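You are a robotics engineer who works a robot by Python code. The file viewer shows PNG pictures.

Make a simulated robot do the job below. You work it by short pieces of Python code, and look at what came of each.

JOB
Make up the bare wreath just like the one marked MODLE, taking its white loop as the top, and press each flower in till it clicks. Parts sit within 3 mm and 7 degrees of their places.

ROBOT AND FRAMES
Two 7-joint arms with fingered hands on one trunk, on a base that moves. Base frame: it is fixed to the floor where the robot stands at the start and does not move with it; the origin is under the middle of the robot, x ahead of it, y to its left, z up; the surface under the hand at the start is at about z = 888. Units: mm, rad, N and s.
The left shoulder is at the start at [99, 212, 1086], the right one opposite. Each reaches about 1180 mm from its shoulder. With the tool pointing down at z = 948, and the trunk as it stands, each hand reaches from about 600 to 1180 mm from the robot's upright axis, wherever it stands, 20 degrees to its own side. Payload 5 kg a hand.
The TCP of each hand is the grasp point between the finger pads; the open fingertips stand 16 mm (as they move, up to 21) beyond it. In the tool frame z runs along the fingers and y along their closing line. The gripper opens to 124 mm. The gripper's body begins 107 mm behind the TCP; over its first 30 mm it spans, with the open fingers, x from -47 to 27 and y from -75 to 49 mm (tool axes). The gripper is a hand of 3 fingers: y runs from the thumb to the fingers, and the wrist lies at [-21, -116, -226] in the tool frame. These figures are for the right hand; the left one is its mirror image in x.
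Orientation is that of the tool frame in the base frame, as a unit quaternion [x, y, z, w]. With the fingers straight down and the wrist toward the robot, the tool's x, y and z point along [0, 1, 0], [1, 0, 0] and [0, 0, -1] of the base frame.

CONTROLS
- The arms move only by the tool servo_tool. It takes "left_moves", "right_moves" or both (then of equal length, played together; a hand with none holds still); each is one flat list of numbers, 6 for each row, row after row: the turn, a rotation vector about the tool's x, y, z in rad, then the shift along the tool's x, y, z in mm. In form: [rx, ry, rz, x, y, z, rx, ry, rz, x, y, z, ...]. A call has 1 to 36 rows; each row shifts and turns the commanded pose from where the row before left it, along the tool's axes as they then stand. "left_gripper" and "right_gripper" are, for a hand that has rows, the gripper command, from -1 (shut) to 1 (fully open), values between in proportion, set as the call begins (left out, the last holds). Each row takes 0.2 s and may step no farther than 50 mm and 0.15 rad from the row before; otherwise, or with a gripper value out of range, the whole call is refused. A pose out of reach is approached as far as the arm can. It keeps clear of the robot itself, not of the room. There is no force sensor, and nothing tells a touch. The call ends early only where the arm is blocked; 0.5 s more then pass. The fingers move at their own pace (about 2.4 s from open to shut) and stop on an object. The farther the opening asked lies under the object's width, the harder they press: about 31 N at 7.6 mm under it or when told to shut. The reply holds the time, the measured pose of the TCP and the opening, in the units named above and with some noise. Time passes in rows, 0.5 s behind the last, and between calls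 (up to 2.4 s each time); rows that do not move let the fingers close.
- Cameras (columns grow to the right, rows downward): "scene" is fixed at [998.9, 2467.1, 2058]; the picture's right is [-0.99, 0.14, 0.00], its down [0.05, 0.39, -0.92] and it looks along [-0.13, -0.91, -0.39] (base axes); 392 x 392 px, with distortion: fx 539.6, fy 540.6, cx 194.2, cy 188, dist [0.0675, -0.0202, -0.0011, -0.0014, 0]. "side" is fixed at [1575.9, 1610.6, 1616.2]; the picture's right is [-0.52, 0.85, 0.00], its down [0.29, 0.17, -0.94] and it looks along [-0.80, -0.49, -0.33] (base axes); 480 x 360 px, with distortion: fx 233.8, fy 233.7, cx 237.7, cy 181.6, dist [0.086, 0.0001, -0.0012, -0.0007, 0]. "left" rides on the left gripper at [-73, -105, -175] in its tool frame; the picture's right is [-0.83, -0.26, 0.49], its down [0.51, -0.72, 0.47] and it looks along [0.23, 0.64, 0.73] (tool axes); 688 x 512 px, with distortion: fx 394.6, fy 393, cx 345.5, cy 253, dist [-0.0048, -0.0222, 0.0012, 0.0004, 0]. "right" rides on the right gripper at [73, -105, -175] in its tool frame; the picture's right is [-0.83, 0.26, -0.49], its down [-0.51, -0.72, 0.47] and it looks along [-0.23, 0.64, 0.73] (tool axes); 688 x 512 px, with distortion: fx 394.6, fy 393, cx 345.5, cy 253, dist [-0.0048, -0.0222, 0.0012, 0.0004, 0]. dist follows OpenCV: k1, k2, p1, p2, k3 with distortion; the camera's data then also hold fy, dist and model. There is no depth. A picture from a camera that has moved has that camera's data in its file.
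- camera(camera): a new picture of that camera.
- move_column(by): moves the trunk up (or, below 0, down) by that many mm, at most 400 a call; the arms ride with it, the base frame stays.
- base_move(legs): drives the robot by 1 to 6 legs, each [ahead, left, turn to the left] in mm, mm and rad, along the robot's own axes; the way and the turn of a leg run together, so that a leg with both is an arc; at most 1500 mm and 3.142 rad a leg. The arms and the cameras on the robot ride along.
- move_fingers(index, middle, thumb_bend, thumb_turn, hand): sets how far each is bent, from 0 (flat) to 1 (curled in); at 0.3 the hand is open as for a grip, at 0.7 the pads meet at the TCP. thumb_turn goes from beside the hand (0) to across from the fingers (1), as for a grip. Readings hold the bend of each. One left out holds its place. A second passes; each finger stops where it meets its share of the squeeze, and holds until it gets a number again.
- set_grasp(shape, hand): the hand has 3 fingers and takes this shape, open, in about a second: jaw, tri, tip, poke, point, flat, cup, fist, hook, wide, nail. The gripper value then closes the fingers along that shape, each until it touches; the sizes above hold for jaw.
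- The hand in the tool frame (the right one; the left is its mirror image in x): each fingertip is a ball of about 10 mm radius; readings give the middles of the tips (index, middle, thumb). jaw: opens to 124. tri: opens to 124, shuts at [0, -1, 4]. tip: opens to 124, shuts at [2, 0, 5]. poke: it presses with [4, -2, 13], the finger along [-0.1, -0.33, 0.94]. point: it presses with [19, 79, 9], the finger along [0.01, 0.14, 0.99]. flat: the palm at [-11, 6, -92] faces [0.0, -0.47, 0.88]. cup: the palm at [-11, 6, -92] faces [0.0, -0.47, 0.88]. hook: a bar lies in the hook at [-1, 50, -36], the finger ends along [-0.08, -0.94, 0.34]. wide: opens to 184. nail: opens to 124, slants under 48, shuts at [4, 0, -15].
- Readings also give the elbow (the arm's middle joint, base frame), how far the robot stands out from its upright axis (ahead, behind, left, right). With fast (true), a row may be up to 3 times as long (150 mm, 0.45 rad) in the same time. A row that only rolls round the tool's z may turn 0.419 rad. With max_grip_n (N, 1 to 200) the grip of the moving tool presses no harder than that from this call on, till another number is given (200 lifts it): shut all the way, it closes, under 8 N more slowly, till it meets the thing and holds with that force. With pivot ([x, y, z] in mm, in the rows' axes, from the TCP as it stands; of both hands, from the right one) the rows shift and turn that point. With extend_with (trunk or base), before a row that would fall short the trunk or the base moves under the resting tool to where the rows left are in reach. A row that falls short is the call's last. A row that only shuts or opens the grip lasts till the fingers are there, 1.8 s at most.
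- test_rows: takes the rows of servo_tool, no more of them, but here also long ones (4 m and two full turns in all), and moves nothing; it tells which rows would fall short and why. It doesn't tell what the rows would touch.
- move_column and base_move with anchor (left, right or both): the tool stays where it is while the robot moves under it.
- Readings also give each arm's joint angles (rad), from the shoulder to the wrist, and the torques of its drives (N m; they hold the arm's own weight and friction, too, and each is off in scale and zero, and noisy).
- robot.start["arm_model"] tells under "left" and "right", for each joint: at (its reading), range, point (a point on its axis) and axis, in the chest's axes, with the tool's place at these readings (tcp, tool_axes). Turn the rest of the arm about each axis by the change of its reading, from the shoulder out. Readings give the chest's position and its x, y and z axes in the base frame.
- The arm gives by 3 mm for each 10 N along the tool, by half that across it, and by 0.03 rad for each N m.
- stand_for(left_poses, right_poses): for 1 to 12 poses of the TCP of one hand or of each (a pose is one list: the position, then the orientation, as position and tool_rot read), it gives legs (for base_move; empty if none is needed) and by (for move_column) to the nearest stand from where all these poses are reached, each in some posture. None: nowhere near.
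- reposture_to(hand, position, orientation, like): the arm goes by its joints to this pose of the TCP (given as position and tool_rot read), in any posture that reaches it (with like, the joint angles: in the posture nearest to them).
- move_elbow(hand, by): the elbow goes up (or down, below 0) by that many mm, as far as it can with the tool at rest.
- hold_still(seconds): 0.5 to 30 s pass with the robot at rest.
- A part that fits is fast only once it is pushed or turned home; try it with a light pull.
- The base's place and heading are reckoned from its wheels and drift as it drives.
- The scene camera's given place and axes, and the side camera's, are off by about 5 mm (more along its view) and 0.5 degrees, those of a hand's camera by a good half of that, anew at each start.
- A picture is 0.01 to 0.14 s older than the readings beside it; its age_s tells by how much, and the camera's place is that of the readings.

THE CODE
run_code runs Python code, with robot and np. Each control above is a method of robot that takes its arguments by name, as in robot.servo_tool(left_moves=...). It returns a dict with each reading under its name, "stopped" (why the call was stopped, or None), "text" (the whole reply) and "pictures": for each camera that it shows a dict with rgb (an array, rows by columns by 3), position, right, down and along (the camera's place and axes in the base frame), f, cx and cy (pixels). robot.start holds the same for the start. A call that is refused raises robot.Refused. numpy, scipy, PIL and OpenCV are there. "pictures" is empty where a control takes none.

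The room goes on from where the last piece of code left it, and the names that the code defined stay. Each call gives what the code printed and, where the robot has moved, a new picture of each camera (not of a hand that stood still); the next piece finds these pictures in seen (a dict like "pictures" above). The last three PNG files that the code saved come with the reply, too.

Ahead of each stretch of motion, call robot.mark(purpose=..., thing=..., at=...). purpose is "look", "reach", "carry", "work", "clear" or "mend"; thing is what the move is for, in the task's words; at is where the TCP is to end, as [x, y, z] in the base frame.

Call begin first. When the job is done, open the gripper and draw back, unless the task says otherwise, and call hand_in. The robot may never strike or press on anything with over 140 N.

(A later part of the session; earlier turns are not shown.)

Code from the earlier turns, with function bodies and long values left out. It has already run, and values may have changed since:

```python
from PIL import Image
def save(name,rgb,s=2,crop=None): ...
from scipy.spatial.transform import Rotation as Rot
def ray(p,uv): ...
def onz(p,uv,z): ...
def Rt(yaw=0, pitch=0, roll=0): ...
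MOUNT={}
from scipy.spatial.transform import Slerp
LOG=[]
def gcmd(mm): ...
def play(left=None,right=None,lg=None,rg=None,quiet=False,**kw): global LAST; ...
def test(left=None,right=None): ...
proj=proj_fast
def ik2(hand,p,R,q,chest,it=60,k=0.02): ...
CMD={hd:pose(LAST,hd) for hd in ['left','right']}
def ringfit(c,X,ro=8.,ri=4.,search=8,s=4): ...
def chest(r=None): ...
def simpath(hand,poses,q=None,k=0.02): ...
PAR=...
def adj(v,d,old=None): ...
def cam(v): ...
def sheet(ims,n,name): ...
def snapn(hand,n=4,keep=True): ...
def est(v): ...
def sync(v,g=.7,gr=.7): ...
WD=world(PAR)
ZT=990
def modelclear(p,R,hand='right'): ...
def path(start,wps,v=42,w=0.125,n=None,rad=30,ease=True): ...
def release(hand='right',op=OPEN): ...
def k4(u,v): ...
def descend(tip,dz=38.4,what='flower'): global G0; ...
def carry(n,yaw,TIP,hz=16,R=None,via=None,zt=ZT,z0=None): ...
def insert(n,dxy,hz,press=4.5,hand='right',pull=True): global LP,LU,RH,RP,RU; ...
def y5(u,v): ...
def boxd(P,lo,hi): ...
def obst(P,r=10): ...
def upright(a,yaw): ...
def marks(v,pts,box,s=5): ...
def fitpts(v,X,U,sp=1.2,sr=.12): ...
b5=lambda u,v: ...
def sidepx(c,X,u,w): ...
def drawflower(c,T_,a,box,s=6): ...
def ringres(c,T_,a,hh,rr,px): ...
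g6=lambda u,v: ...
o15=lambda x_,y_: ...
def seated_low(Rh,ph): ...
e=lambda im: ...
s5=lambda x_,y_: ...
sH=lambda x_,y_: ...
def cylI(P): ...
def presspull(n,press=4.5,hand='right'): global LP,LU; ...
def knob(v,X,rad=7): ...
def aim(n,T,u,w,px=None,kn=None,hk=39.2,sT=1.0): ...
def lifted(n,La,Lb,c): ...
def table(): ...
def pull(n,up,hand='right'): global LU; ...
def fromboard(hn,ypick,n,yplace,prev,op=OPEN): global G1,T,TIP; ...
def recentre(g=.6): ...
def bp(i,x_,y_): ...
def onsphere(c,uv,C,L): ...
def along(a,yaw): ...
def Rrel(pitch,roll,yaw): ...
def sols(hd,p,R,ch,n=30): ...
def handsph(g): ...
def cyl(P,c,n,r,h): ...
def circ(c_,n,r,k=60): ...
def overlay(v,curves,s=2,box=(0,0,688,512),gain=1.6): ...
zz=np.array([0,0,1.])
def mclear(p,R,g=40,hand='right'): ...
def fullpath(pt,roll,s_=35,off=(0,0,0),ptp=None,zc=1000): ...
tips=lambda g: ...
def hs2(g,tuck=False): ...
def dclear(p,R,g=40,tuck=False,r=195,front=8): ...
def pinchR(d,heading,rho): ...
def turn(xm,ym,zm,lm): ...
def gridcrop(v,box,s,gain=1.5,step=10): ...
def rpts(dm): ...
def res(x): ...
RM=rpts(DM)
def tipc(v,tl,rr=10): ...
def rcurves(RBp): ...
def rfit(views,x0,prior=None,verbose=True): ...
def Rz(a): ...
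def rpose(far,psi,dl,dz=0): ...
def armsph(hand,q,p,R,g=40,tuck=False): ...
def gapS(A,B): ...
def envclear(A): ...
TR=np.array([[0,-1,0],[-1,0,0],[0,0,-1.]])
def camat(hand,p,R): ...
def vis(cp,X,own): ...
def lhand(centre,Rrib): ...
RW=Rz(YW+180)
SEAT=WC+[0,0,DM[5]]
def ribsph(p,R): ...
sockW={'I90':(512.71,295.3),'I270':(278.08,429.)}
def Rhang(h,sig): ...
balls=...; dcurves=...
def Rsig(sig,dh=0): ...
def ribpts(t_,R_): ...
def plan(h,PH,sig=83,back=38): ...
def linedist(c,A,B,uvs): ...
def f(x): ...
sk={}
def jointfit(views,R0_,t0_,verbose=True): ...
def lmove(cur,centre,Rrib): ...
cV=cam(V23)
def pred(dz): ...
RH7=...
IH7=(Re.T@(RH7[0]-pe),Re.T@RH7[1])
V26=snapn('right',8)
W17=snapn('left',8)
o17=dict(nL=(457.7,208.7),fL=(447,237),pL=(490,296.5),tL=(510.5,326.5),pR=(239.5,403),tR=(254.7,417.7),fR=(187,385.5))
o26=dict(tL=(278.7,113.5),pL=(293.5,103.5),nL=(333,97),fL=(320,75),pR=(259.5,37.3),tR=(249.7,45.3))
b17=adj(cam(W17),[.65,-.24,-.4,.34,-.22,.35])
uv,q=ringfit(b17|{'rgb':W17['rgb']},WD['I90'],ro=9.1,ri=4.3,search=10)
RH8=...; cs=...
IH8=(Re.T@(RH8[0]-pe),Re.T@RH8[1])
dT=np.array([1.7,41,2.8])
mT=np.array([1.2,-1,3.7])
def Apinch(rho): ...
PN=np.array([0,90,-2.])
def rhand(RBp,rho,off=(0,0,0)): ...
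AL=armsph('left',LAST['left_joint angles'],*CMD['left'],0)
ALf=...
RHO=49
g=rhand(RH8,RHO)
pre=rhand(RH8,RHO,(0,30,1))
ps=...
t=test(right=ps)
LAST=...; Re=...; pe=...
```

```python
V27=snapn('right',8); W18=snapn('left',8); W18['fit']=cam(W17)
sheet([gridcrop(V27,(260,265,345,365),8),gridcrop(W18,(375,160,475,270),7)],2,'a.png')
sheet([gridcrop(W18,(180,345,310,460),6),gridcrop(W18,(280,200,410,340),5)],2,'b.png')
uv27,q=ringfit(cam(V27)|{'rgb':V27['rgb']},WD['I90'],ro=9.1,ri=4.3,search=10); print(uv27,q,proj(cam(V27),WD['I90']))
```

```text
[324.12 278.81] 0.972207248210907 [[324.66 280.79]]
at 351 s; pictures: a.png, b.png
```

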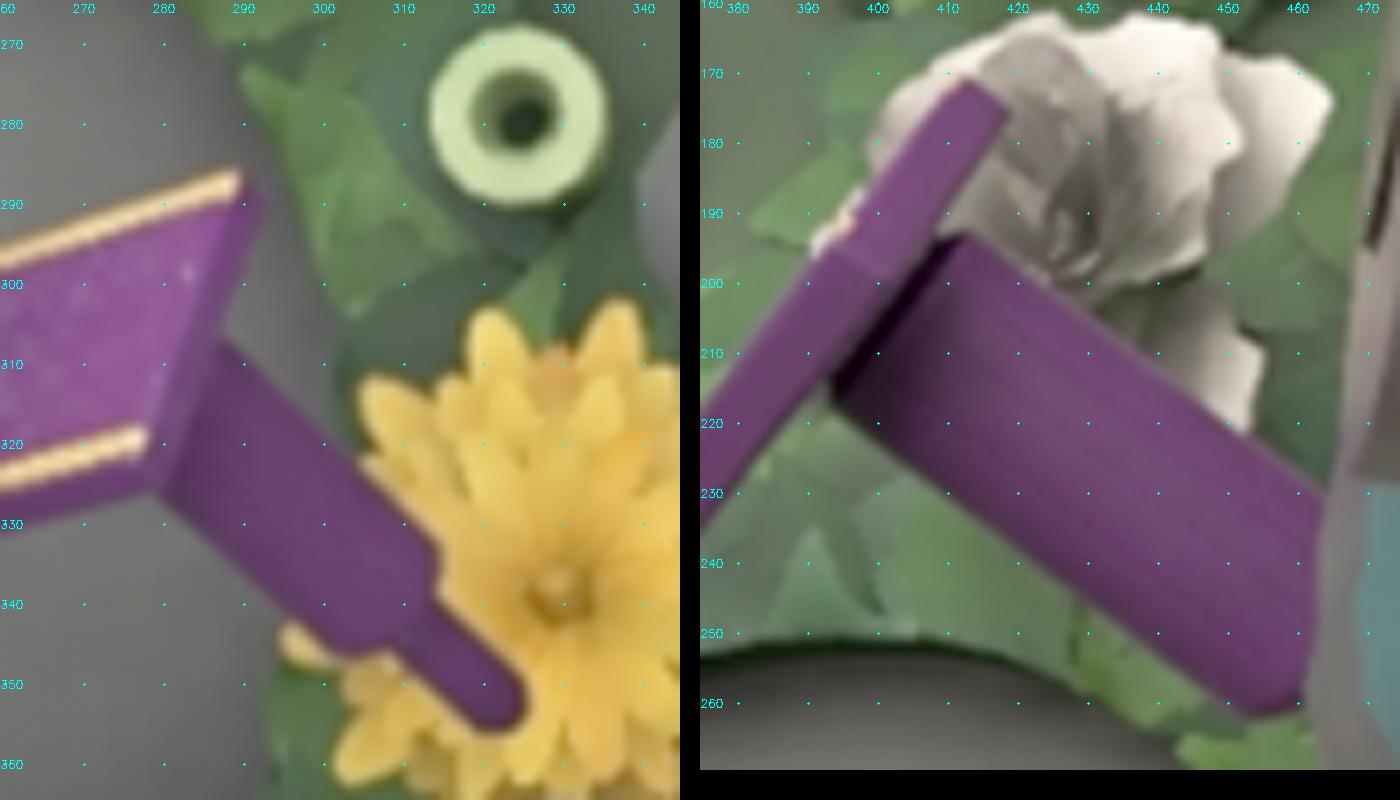

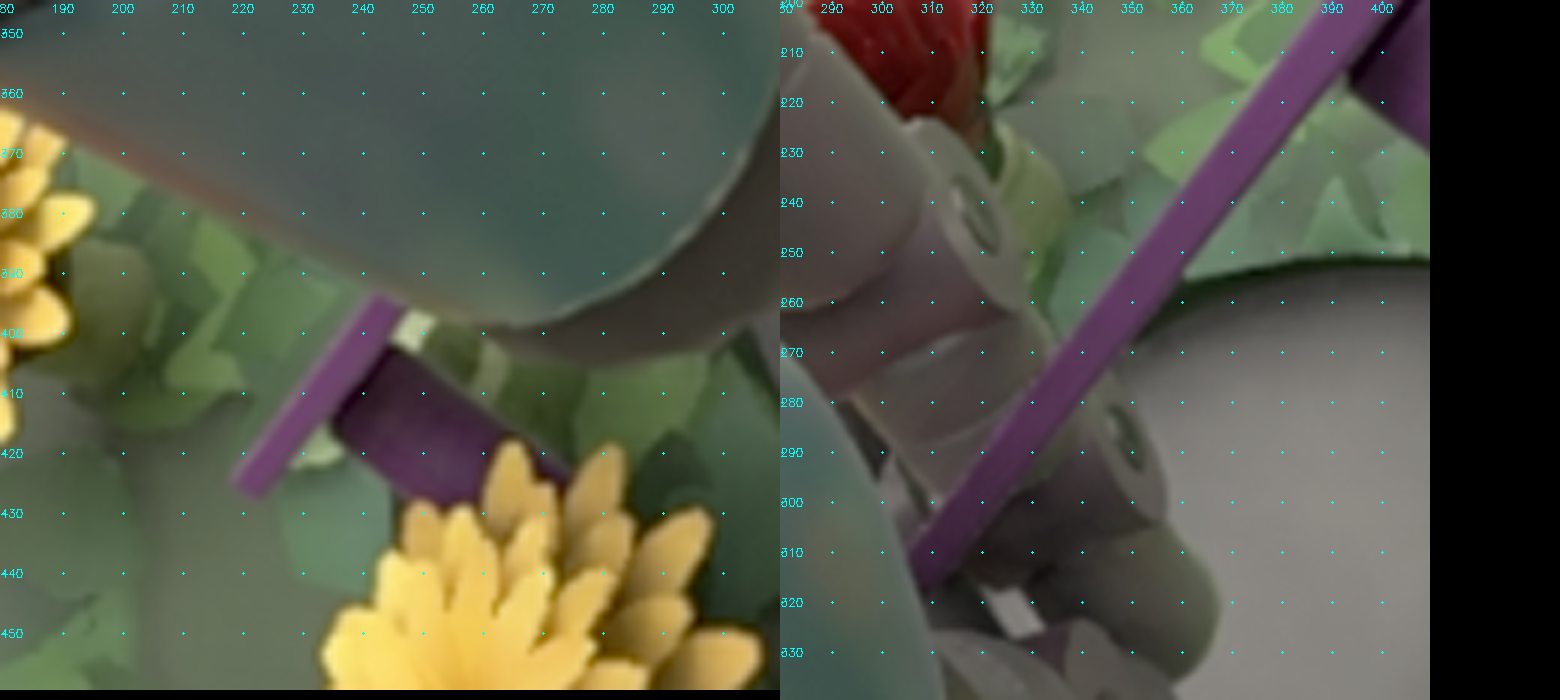

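```python
for e_,sy in (('L',1),('R',-1)): RM['cn'+e_]=np.array([-12.3,sy*99.8,-.5]); RM['cf'+e_]=np.array([12.3,sy*99.8,-.5])
o27=dict(nL=(289.2,287),fL=(277.7,319),tL=(321.2,351.8),pL=(307,338.5),bnL=(292.5,290.5),bfL=(279.5,325.8))
o18=dict(bnL=(418.7,175.3),bfL=(400.5,199.5),cnL=(412.5,170.3),qL=(405,205),bfR=(223,427.5),cfR=(217.7,424.7),qR=(241,409))
V27.pop('fit',None)
RH9,cs=jointfit([(cam(W17),o18,{},.7,.3,.05),(cam(V27),o27,dict(I90=uv27),.5,1.3,.2)],Rot.from_euler('x',-12,degrees=True).as_matrix()@Rz(12)@RH8[1],RH8[0])
V27['fit']=cs[1]; W18['fit']=cs[0]; print('centre',RH9[0]-SEAT); print(RH9[1])
for k in ('tR','pR','cnR','cfR','bnR','bfR','cnL','cfL'): print(k,RH9[1]@RM[k]+RH9[0]-WD['I270' if k[-1]=='R' else 'I90'])
print('I240',WD['I240']-WD['I270'],'I300',WD['I300']-WD['I270'])
pe,Re=est(W17); IH9=(Re.T@(RH9[0]-pe),Re.T@RH9[1]); print('in left',IH9[0])
for xs in (-8,0,15):
    o=[]
    for v_ in ((-12.3,0,-2),(12.3,0,-2)):
        a=IH9[1]@v_+IH9[0]; d=IH9[1][:,1]; o.append((a+d*(xs-a[0])/d[0]).round(1))
    print(xs,'finger edge',o[0],'thumb edge',o[1])
pe,Re=est(V27); tr=np.array(LAST['right_fingertips'])[[0,2]]@Re.T+pe; print('right tips',(tr-RH9[0])@RH9[1],'est-cmd',pe-CMD['right'][0])
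Image.fromarray(overlay(V27,rcurves(RH9),4,(130,230,380,400),1.3)).save('a.png')
Image.fromarray(overlay(W18,dcurves(RH9),3,(190,150,520,470),1.3)).save('b.png')
for rho in (49,60,70):
    g=rhand(RH9,rho); pre=rhand(RH9,rho,(0,30,0)); ps=path(CMD['right'],[pre,g],v=12,rad=8); sr=simpath('right',ps)
    print(rho,len(ps),g[0].round(),g[1][:,2],np.degrees(Rot.from_matrix(g[1]@CMD['right'][1].T).magnitude()).round(),[round(gapS(AL,armsph('right',s_[1],*p_,40,True))) for s_,p_ in zip(sr,ps)],test(right=ps).split('\n')[0][:120])
```

```text
max res 7.1 sd [0.33 0.3  0.53 0.14 0.33 0.19]
cams [[-0.12  0.08  0.05 -0.01 -0.01 -0.  ]
 [ 0.73  0.59 -0.47 -0.17 -0.02  0.04]]
R peg tip - I90 [-53.32  10.58  78.12] S peg tip - I270 [-35.75 -13.42 -11.64] shoulders [-42.94  15.02  87.74] [-25.36  -8.98  -2.03] rot [-26.36  42.24 -16.47]
centre [-11.26  12.82  31.35]
[[-0.71 -0.08  0.7 ]
 [ 0.39 -0.87  0.3 ]
 [ 0.58  0.49  0.65]]
tR [-35.75 -13.42 -11.64]
pR [-25.36  -8.98  -2.03]
cnR [6.52 2.62 7.83]
cfR [-10.94  12.29  22.21]
bnR [4.45 1.17 5.89]
bfR [-13.33  11.02  20.55]
cnL [-12.29  13.06 105.2 ]
cfL [-29.75  22.72 119.59]
I240 [-47.34 -10.47   0.  ] I300 [47.66 -8.93  0.  ]
in left [ 13.29  -0.34 -24.2 ]
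-8 finger edge [ -8.    6.9 -25.6] thumb edge [ -8.  -12.1 -44.3]
0 finger edge [  0.    7.2 -20.9] thumb edge [  0.  -11.7 -39.6]
15 finger edge [ 15.    7.9 -12.1] thumb edge [ 15.  -11.  -30.8]
right tips [[-24.48 124.07 -29.72]
 [ 36.19 117.9  -31.51]] est-cmd [-3.13 -1.71  2.08]
49 7 [ 704.  410. 1001.] [-0.35  0.43 -0.83] 16.0 [30, 34, 40, 36, 28, 23, 20] every row is in reach
60 6 [ 704.  410. 1000.] [-0.23  0.57 -0.78] 5.0 [30, 35, 39, 31, 24, 22] every row is in reach
70 6 [ 703.  409. 1000.] [-0.12  0.69 -0.72] 6.0 [31, 35, 37, 30, 24, 21] every row is in reach
at 351 s; pictures: scene, side, a.png, b.png
```

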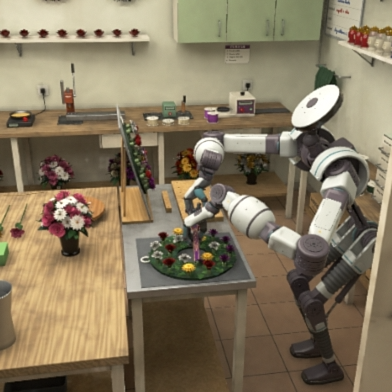

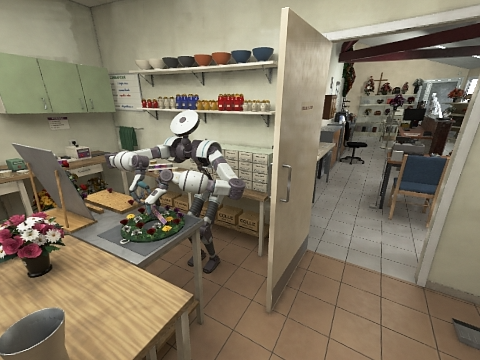

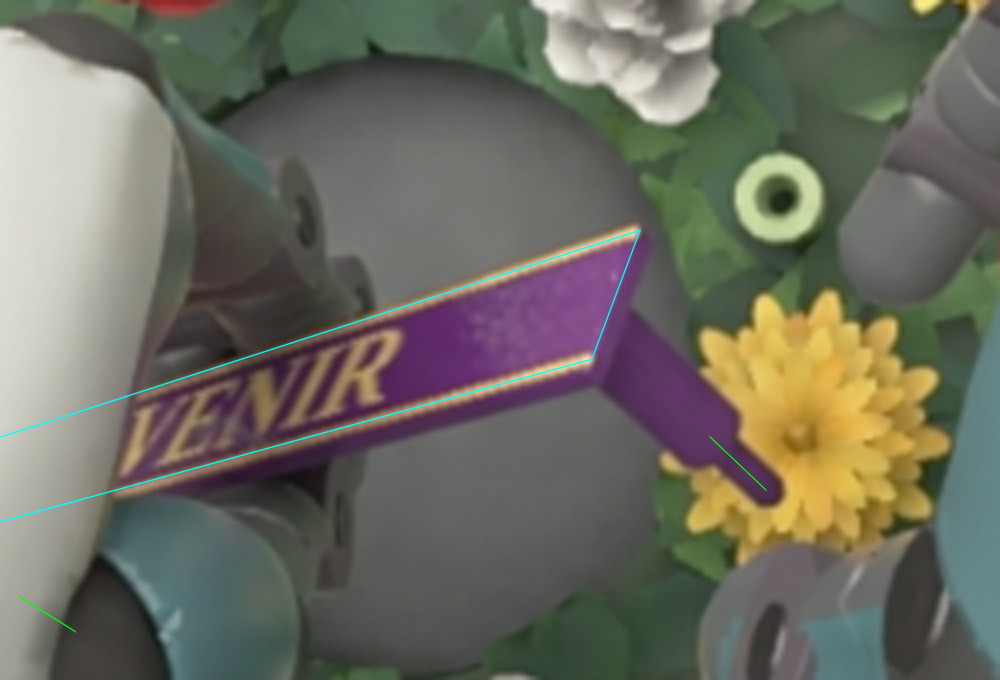

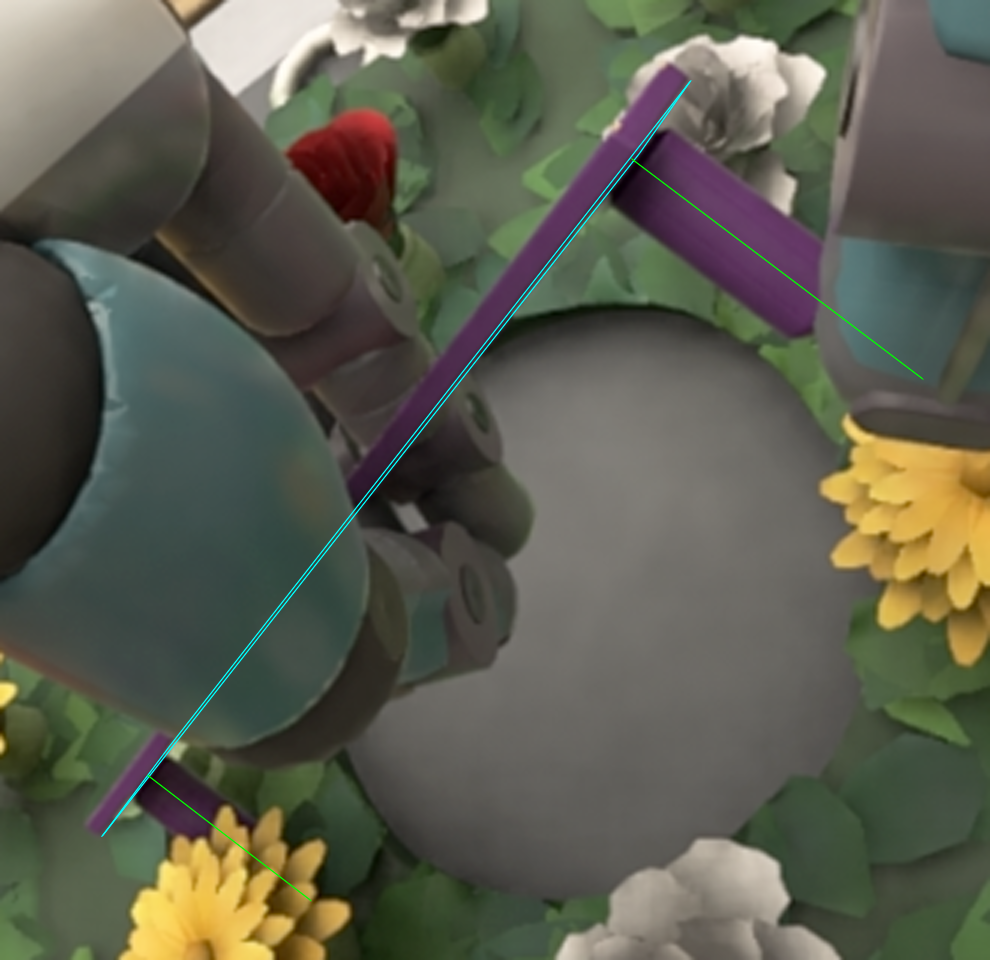

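```python
import inspect
from PIL import Image
pics={}
for c in ['left','right','scene','side']:
    r=robot.camera(camera=c)
    pics[c]=r['pictures'][c]
print({k:(v if k not in('pictures','text') else None) for k,v in r.items()})
save('a_left.png',pics['left']['rgb'],s=2)
save('a_right.png',pics['right']['rgb'],s=2)
save('a_scene.png',pics['scene']['rgb'],s=3)
```

```text
{'stopped': None, 'text': None, 'taken': '', 'pictures': None}
at 351 s; pictures: a_left.png, a_right.png, a_scene.png
```

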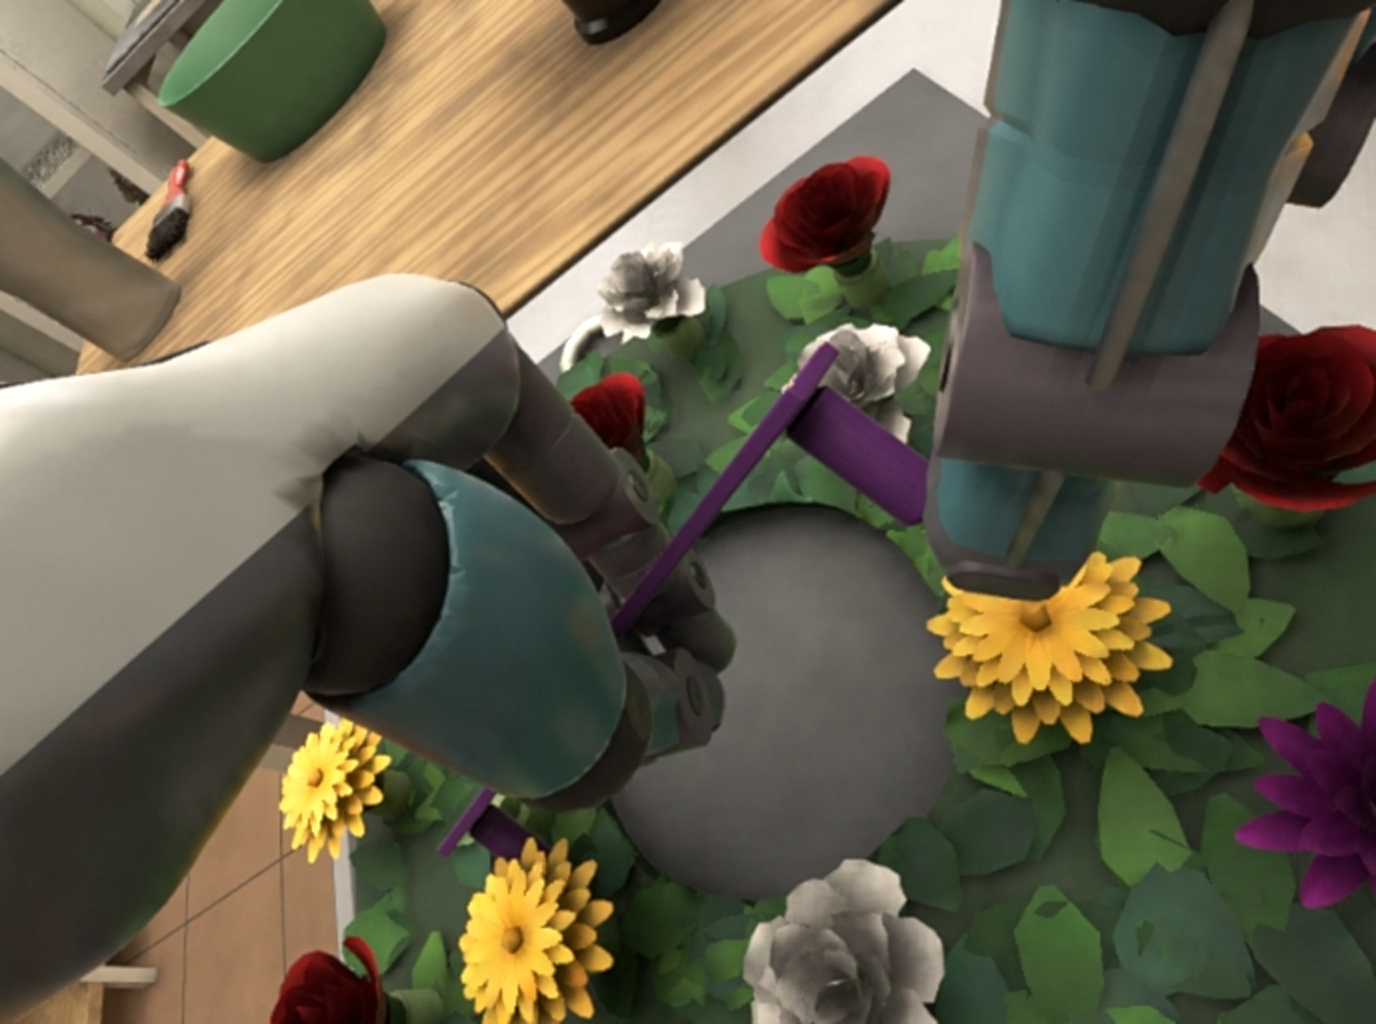

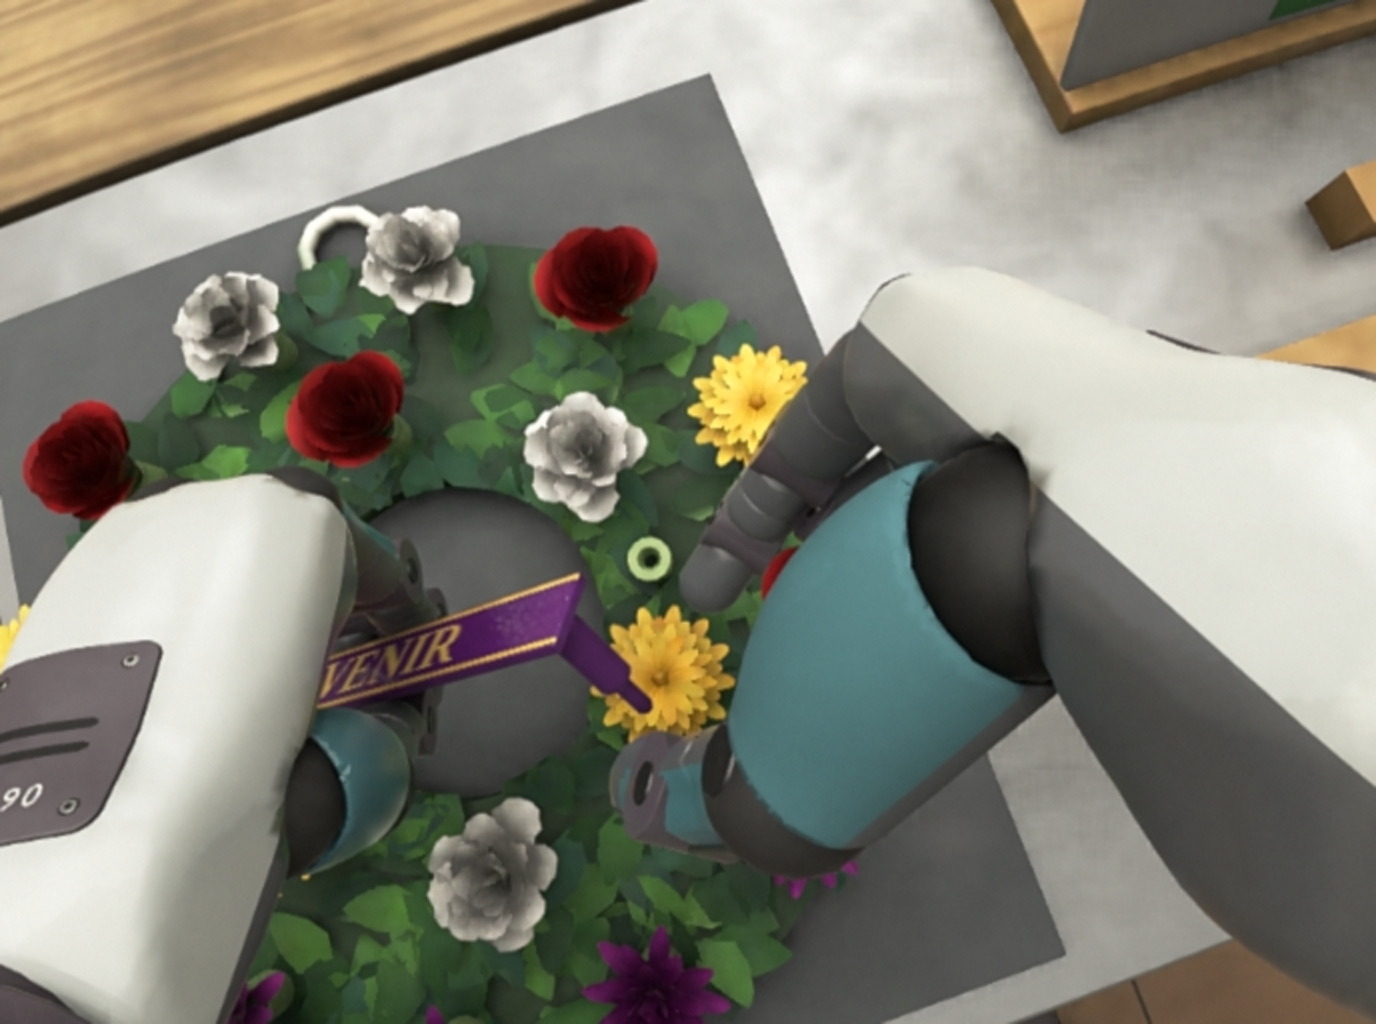

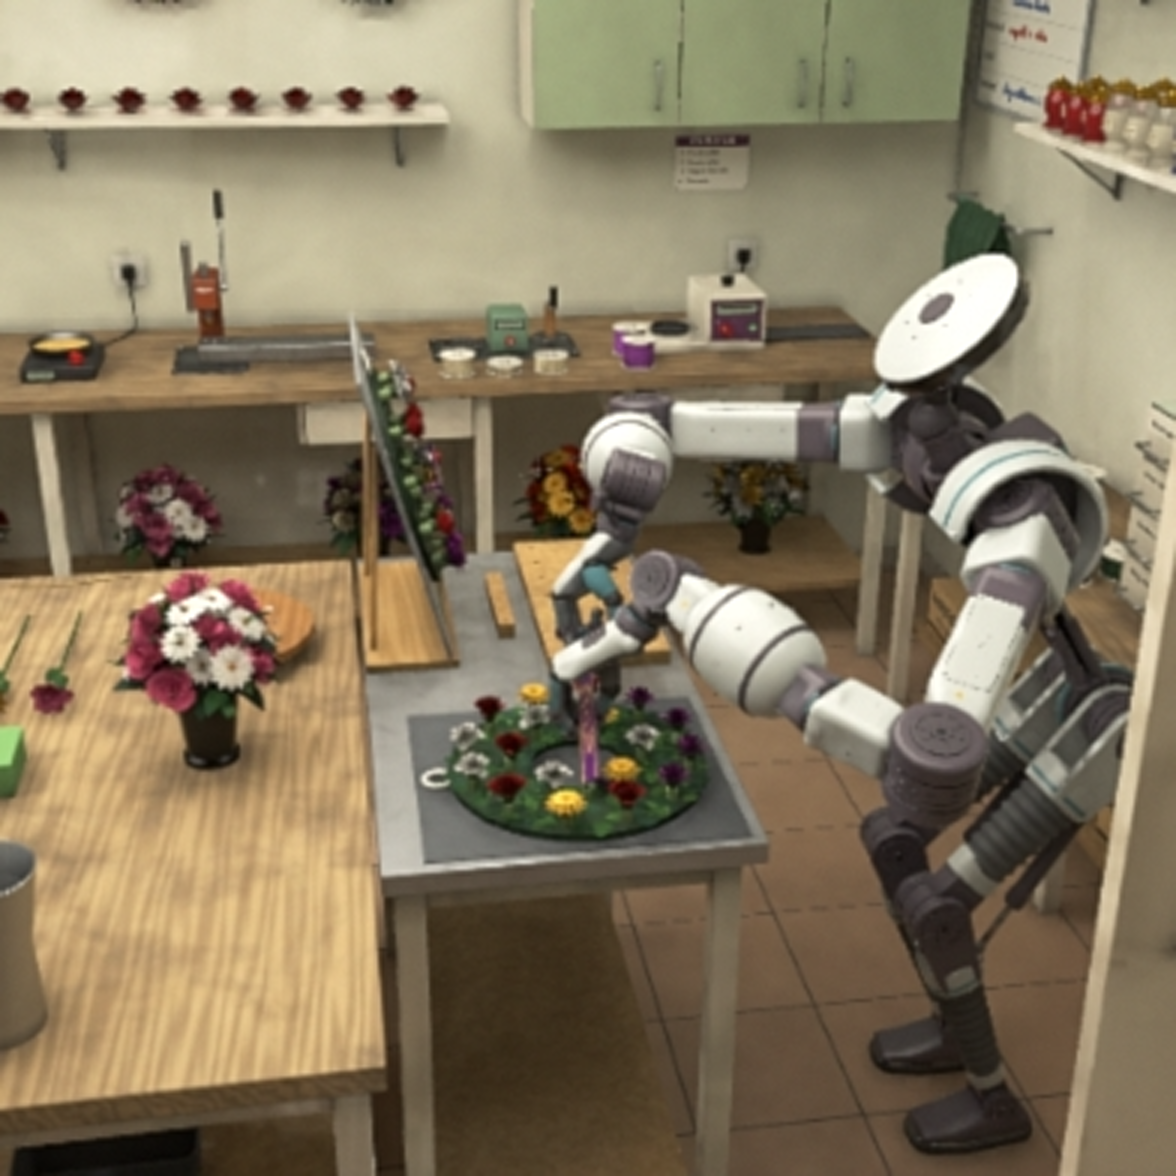

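```python
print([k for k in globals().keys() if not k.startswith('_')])
print(type(LAST))
try:
    print({k:v for k,v in LAST.items() if k not in ('pictures','text')})
except Exception as e: print(e)
print('PN',PN); print('Apinch',Apinch)
print('mT',mT)
print('TR',TR)
print(rhand(RH9,49))
print(type(V27), V27.keys() if hasattr(V27,'keys') else None)
```

```text
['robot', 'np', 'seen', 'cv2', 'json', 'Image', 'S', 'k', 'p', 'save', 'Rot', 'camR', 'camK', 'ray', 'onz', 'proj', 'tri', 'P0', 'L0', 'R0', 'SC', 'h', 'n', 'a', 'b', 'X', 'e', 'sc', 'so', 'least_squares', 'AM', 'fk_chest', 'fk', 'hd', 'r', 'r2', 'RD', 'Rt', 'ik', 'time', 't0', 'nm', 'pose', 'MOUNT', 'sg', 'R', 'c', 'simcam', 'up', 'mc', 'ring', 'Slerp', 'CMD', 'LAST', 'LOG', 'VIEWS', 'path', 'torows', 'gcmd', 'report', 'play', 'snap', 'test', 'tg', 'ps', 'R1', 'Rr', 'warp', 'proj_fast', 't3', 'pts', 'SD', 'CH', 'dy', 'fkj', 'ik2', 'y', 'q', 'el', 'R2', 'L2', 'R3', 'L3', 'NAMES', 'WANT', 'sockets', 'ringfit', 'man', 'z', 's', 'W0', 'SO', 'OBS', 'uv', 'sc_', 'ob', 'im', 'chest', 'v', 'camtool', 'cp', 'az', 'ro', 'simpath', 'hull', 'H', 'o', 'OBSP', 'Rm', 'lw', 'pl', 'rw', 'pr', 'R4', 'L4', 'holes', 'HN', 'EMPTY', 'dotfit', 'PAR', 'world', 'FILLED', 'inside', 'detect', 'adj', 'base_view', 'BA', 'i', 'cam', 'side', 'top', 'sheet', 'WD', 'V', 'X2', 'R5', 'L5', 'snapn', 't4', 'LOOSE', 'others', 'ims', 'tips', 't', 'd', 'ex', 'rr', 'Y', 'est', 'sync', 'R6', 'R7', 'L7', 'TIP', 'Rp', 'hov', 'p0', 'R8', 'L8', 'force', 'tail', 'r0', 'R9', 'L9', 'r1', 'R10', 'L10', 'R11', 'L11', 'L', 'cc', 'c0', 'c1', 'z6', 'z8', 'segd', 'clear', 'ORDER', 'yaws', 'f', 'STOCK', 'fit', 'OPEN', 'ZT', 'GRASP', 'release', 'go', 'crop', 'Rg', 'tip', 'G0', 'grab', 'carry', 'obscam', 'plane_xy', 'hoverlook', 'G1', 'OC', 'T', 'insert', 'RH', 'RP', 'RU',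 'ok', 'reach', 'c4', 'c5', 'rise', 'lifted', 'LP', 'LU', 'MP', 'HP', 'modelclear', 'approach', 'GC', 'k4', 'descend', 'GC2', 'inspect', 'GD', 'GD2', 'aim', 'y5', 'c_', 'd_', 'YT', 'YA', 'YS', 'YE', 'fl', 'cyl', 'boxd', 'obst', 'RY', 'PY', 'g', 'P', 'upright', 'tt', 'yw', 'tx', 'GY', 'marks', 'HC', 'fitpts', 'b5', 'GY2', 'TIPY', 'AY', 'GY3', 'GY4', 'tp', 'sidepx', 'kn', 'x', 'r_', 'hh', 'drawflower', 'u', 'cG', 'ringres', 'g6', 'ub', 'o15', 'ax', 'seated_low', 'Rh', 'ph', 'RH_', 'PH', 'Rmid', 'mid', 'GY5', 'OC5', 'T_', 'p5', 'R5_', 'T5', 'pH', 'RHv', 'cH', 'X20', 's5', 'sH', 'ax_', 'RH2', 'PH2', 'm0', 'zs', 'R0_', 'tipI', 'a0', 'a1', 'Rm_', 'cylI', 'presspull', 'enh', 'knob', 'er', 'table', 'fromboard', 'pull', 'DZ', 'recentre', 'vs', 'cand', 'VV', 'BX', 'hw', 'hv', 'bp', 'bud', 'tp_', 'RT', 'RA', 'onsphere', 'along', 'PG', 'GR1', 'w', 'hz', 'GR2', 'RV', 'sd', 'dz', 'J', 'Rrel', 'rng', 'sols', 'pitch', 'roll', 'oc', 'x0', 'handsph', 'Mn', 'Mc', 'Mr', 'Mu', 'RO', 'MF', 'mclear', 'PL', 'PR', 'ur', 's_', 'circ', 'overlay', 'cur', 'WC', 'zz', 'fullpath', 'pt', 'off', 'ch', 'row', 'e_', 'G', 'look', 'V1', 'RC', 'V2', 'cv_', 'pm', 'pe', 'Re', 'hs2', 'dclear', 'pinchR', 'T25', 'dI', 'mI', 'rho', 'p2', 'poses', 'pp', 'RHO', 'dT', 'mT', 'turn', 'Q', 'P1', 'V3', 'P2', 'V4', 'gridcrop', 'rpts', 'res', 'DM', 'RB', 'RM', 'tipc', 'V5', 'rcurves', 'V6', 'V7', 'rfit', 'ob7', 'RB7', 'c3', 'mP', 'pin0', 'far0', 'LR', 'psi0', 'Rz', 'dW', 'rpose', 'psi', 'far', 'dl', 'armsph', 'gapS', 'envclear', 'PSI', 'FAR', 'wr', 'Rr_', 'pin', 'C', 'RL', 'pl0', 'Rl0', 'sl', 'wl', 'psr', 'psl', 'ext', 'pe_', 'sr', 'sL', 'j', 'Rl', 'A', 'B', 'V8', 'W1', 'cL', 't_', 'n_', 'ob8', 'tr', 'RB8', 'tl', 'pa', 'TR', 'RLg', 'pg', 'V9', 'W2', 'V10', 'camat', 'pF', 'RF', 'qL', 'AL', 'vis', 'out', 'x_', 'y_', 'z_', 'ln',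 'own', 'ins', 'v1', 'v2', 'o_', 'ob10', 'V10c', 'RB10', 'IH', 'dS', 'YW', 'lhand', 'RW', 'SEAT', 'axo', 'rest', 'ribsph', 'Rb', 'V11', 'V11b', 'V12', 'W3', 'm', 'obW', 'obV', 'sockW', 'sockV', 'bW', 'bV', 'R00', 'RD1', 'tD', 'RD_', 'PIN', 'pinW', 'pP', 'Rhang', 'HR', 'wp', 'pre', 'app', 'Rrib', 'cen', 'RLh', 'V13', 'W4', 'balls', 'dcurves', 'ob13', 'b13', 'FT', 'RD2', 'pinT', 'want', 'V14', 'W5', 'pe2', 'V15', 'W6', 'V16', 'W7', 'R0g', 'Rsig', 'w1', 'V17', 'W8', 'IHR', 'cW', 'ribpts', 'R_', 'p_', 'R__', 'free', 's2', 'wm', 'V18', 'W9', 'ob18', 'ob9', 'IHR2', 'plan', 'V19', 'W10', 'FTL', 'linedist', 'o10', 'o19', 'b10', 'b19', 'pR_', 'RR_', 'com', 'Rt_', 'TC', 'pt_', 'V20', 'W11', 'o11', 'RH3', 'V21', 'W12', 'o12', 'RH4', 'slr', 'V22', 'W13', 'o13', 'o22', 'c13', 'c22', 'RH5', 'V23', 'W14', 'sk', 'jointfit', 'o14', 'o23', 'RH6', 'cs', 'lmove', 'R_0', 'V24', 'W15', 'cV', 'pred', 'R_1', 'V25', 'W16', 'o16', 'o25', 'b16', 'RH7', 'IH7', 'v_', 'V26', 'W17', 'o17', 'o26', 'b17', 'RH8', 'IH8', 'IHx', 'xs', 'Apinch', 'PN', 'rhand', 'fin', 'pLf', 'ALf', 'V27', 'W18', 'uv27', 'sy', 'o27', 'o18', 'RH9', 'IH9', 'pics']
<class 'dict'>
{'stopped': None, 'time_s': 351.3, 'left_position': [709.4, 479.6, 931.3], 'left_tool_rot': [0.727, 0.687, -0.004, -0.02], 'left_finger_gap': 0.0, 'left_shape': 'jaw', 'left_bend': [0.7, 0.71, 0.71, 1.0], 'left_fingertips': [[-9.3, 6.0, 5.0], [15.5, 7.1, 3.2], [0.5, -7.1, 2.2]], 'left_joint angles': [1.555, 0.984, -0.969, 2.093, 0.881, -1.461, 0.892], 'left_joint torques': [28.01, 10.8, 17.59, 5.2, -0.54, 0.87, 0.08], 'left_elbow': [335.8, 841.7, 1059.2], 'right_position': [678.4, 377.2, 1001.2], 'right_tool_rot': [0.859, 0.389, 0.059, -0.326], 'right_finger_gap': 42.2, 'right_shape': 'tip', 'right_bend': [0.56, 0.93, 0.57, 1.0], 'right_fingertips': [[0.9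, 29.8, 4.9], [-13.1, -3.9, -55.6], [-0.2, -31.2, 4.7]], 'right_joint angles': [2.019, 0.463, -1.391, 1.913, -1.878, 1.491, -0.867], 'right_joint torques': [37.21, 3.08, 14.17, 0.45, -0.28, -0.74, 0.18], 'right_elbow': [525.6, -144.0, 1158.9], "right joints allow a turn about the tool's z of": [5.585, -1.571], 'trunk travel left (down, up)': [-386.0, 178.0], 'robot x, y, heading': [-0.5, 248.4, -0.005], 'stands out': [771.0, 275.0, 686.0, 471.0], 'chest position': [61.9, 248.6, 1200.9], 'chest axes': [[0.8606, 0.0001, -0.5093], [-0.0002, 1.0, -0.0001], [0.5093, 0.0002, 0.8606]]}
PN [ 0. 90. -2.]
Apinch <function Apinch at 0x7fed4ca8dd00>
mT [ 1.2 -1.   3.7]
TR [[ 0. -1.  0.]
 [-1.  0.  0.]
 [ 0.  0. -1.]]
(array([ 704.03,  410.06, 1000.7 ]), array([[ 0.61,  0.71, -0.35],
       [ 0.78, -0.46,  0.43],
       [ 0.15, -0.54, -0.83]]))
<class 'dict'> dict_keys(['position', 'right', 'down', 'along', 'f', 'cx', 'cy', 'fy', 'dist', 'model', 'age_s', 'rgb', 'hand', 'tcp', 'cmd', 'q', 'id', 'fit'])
at 351 s; pictures: none, as the robot has not moved
```

```python
np.set_printoptions(precision=2,suppress=True,linewidth=160)
print('ZT',ZT, 'table',table if not callable(table) else 'fn')
print('est right',est(V27)); print('est left',est(W18))
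print('fit',V27['fit'],W18.get('fit'))
A=armsph('right',LAST['right_joint angles'],*CMD['right'],g=42,tuck=True)
pr_,Rr_=CMD['right']
print(A.shape); print(np.c_[(A[:,:3]-pr_)@Rr_,A[:,3]])
print(WD if not callable(WD) else 'fn')
print(LOG[-3:] if isinstance(LOG,list) else type(LOG)) if False else None
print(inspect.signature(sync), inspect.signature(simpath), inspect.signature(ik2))
```

```text
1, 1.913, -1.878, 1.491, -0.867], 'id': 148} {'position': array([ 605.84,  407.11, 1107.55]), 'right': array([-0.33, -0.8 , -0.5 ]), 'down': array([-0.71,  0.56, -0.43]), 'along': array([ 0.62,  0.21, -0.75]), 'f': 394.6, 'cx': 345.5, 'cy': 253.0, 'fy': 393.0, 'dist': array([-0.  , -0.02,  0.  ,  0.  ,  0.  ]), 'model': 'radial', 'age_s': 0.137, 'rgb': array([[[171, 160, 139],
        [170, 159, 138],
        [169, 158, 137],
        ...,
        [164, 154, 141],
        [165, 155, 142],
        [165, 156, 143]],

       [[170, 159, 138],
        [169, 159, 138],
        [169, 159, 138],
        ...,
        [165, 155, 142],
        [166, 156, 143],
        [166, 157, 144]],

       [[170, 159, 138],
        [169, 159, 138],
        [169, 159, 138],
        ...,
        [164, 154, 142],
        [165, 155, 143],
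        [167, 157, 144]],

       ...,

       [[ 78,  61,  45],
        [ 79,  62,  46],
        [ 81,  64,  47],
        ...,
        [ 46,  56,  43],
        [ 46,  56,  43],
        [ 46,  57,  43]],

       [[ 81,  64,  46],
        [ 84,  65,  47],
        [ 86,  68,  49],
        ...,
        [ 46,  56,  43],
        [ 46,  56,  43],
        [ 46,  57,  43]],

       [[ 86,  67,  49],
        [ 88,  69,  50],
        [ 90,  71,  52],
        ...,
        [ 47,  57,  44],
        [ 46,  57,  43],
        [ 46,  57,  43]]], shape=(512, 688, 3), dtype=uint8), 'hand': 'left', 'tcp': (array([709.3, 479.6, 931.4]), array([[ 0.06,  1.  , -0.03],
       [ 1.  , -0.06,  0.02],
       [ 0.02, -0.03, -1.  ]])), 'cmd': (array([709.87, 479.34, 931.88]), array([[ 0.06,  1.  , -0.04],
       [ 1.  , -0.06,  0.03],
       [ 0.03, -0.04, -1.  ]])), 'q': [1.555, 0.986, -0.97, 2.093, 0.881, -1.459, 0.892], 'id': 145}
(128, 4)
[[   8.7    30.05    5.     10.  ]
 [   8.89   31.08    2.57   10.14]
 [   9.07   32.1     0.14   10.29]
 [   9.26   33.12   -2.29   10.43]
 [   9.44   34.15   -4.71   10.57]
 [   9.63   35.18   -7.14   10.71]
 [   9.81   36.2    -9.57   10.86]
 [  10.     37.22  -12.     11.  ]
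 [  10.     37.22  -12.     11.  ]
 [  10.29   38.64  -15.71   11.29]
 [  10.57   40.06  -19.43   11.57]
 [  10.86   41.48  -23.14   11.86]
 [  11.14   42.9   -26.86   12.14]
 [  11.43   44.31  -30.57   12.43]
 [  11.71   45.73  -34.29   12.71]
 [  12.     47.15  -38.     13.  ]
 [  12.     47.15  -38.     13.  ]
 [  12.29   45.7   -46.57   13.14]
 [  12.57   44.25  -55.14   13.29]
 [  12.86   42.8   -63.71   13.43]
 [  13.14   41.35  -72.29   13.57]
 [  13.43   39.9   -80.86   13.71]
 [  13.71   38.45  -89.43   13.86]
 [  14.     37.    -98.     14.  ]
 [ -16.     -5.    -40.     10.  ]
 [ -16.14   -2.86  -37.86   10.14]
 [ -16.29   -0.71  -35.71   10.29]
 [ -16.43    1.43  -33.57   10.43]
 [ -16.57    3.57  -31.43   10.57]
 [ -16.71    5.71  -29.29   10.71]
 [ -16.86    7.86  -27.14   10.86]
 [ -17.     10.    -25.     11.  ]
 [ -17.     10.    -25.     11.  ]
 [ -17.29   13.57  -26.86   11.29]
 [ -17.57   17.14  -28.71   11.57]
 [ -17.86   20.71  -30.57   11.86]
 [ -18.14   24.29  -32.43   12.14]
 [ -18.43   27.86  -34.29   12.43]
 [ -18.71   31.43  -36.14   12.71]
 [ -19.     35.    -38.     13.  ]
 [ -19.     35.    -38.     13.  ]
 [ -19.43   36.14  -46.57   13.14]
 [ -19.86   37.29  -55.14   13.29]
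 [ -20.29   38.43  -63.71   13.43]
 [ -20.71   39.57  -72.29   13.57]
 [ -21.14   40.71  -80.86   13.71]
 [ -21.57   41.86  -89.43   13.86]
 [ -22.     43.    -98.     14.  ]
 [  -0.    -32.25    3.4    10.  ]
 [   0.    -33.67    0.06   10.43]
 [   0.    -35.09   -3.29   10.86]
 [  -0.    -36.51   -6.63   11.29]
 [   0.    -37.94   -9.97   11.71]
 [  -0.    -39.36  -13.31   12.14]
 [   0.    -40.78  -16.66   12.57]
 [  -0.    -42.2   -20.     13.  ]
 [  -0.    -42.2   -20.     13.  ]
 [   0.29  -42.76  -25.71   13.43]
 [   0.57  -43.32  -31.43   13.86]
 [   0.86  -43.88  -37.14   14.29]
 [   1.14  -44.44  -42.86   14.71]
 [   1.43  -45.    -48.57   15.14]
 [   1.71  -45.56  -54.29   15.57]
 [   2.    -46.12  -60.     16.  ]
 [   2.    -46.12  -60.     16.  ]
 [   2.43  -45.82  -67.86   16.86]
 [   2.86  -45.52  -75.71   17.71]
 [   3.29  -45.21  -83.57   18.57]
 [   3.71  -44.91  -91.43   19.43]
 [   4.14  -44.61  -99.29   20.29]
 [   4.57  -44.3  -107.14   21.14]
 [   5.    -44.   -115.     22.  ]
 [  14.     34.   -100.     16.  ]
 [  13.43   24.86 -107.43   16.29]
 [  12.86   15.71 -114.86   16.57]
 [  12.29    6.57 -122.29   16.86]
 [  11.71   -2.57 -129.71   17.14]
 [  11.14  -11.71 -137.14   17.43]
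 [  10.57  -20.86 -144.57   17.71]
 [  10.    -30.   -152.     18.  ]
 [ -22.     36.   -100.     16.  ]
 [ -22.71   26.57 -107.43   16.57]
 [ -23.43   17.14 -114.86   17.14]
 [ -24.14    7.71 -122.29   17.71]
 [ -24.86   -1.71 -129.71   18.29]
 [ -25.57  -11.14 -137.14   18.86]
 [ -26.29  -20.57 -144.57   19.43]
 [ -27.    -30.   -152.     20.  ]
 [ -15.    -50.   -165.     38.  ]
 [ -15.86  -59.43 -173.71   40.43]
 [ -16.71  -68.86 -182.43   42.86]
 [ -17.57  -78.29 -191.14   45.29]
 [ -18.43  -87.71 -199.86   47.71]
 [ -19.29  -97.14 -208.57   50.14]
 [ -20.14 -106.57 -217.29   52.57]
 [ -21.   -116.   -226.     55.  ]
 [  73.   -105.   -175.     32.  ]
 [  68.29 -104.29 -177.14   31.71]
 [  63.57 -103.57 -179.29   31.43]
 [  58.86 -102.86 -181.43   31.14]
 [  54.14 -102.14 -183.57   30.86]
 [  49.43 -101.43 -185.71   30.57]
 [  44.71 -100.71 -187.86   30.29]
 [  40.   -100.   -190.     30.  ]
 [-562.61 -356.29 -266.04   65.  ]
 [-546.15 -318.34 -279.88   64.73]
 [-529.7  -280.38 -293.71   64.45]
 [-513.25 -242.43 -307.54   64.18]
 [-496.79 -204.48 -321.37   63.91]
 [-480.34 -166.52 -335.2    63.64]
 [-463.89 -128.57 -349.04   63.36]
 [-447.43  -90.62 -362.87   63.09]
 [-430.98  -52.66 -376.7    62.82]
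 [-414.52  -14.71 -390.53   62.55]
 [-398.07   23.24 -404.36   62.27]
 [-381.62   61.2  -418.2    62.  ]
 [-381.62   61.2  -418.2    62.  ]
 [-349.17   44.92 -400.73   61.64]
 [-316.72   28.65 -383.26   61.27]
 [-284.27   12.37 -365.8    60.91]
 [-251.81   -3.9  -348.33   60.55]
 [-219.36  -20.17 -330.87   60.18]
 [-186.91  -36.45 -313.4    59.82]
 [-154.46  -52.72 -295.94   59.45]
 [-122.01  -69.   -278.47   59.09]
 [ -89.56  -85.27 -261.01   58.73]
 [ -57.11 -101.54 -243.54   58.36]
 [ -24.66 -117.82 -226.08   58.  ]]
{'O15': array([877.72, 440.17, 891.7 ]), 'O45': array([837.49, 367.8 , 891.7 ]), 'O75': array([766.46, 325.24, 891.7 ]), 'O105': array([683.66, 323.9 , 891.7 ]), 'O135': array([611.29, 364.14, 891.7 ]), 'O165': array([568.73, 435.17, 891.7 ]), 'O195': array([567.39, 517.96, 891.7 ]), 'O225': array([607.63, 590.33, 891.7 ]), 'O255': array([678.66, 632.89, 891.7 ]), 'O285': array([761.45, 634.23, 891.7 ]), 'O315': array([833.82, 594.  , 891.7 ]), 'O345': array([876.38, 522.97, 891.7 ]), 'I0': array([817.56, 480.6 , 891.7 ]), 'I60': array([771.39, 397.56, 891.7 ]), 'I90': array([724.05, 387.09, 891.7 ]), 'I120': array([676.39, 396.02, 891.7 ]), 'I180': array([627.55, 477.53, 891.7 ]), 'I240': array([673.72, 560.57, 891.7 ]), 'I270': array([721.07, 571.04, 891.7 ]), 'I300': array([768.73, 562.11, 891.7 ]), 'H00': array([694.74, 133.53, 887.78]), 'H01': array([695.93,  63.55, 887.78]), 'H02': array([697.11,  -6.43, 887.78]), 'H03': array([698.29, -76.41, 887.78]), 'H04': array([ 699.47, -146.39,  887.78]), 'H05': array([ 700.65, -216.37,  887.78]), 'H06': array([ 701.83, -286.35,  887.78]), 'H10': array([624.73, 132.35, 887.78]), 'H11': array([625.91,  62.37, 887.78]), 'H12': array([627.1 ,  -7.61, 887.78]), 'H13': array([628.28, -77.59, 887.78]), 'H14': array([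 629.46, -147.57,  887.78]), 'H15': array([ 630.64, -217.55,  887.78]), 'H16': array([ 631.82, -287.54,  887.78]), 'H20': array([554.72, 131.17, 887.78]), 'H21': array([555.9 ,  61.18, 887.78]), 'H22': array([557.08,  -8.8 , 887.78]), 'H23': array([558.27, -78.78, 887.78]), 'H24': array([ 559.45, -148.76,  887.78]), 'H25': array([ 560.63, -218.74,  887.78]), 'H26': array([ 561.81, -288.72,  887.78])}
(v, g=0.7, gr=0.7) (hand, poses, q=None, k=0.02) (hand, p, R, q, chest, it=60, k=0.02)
at 351 s; pictures: none, as the robot has not moved
```

```python
print('ZT',ZT, 'table',table if not callable(table) else 'fn')
print('est right',est(V27)); print('est left',est(W18))
print({k:(v if k!='rgb' else 0) for k,v in V27['fit'].items()} if isinstance(V27['fit'],dict) else V27['fit'])
print(o27,o18)
import dis
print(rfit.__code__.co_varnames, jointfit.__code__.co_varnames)
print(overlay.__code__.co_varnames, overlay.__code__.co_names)
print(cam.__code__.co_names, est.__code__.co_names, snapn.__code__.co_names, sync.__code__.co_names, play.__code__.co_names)
print(sockW if 'sockW' in globals() else None, sk)
```

```text
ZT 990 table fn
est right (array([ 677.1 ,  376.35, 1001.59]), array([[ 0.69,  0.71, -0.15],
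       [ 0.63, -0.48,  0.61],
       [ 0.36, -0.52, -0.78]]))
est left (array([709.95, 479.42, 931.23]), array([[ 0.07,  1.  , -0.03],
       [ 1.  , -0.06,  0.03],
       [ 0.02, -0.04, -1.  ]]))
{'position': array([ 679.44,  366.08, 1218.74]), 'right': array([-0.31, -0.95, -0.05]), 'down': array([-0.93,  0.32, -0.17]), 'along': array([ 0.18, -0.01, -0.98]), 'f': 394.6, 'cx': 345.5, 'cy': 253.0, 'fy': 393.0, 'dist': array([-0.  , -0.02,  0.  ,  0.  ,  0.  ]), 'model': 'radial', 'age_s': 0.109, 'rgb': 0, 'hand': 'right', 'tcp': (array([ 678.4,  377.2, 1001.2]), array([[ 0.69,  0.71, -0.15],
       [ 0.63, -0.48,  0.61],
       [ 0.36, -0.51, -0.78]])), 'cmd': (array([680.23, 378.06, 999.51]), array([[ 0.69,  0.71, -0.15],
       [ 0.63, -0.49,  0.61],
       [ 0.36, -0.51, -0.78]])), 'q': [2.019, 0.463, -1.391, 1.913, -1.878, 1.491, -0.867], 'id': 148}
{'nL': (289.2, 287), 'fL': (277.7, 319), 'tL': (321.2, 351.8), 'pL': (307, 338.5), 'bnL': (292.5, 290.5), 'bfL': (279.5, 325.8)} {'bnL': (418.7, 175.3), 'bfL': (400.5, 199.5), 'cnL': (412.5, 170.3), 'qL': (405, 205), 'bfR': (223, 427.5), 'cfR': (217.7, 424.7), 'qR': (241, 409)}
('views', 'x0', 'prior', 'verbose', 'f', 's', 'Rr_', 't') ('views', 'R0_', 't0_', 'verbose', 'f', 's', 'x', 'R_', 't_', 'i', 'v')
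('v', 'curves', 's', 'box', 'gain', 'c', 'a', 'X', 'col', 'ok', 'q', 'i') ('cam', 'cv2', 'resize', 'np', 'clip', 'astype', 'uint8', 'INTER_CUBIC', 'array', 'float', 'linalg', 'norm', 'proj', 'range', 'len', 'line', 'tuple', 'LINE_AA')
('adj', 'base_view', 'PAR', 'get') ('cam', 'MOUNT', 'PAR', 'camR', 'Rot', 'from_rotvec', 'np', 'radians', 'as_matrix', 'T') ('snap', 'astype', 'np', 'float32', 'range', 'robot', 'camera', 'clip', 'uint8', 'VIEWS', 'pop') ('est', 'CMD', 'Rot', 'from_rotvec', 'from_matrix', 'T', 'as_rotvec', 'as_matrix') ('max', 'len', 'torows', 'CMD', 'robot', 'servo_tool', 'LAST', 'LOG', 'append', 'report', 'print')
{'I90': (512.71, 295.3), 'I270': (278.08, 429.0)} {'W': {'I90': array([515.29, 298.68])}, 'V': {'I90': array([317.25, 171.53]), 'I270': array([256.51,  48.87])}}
at 351 s; pictures: none, as the robot has not moved
```

```python
W19=snapn('left',6); V28=snapn('right',6)
im=gridcrop(W19,(230,180,400,420),5)
Image.fromarray(im).save('b1.png')
im=gridcrop(V28,(130,240,400,450),5)
Image.fromarray(im).save('b2.png')
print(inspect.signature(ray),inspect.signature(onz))
print(MOUNT, {k:v for k,v in PAR.items() if k in('left','right')})
```

```text
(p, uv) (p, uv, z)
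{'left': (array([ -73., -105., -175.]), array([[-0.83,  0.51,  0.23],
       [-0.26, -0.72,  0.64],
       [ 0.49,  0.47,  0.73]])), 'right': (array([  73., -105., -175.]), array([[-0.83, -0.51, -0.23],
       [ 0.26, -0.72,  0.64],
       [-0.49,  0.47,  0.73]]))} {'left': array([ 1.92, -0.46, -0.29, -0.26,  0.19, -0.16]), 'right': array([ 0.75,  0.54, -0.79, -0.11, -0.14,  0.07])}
at 351 s; pictures: b1.png, b2.png
```

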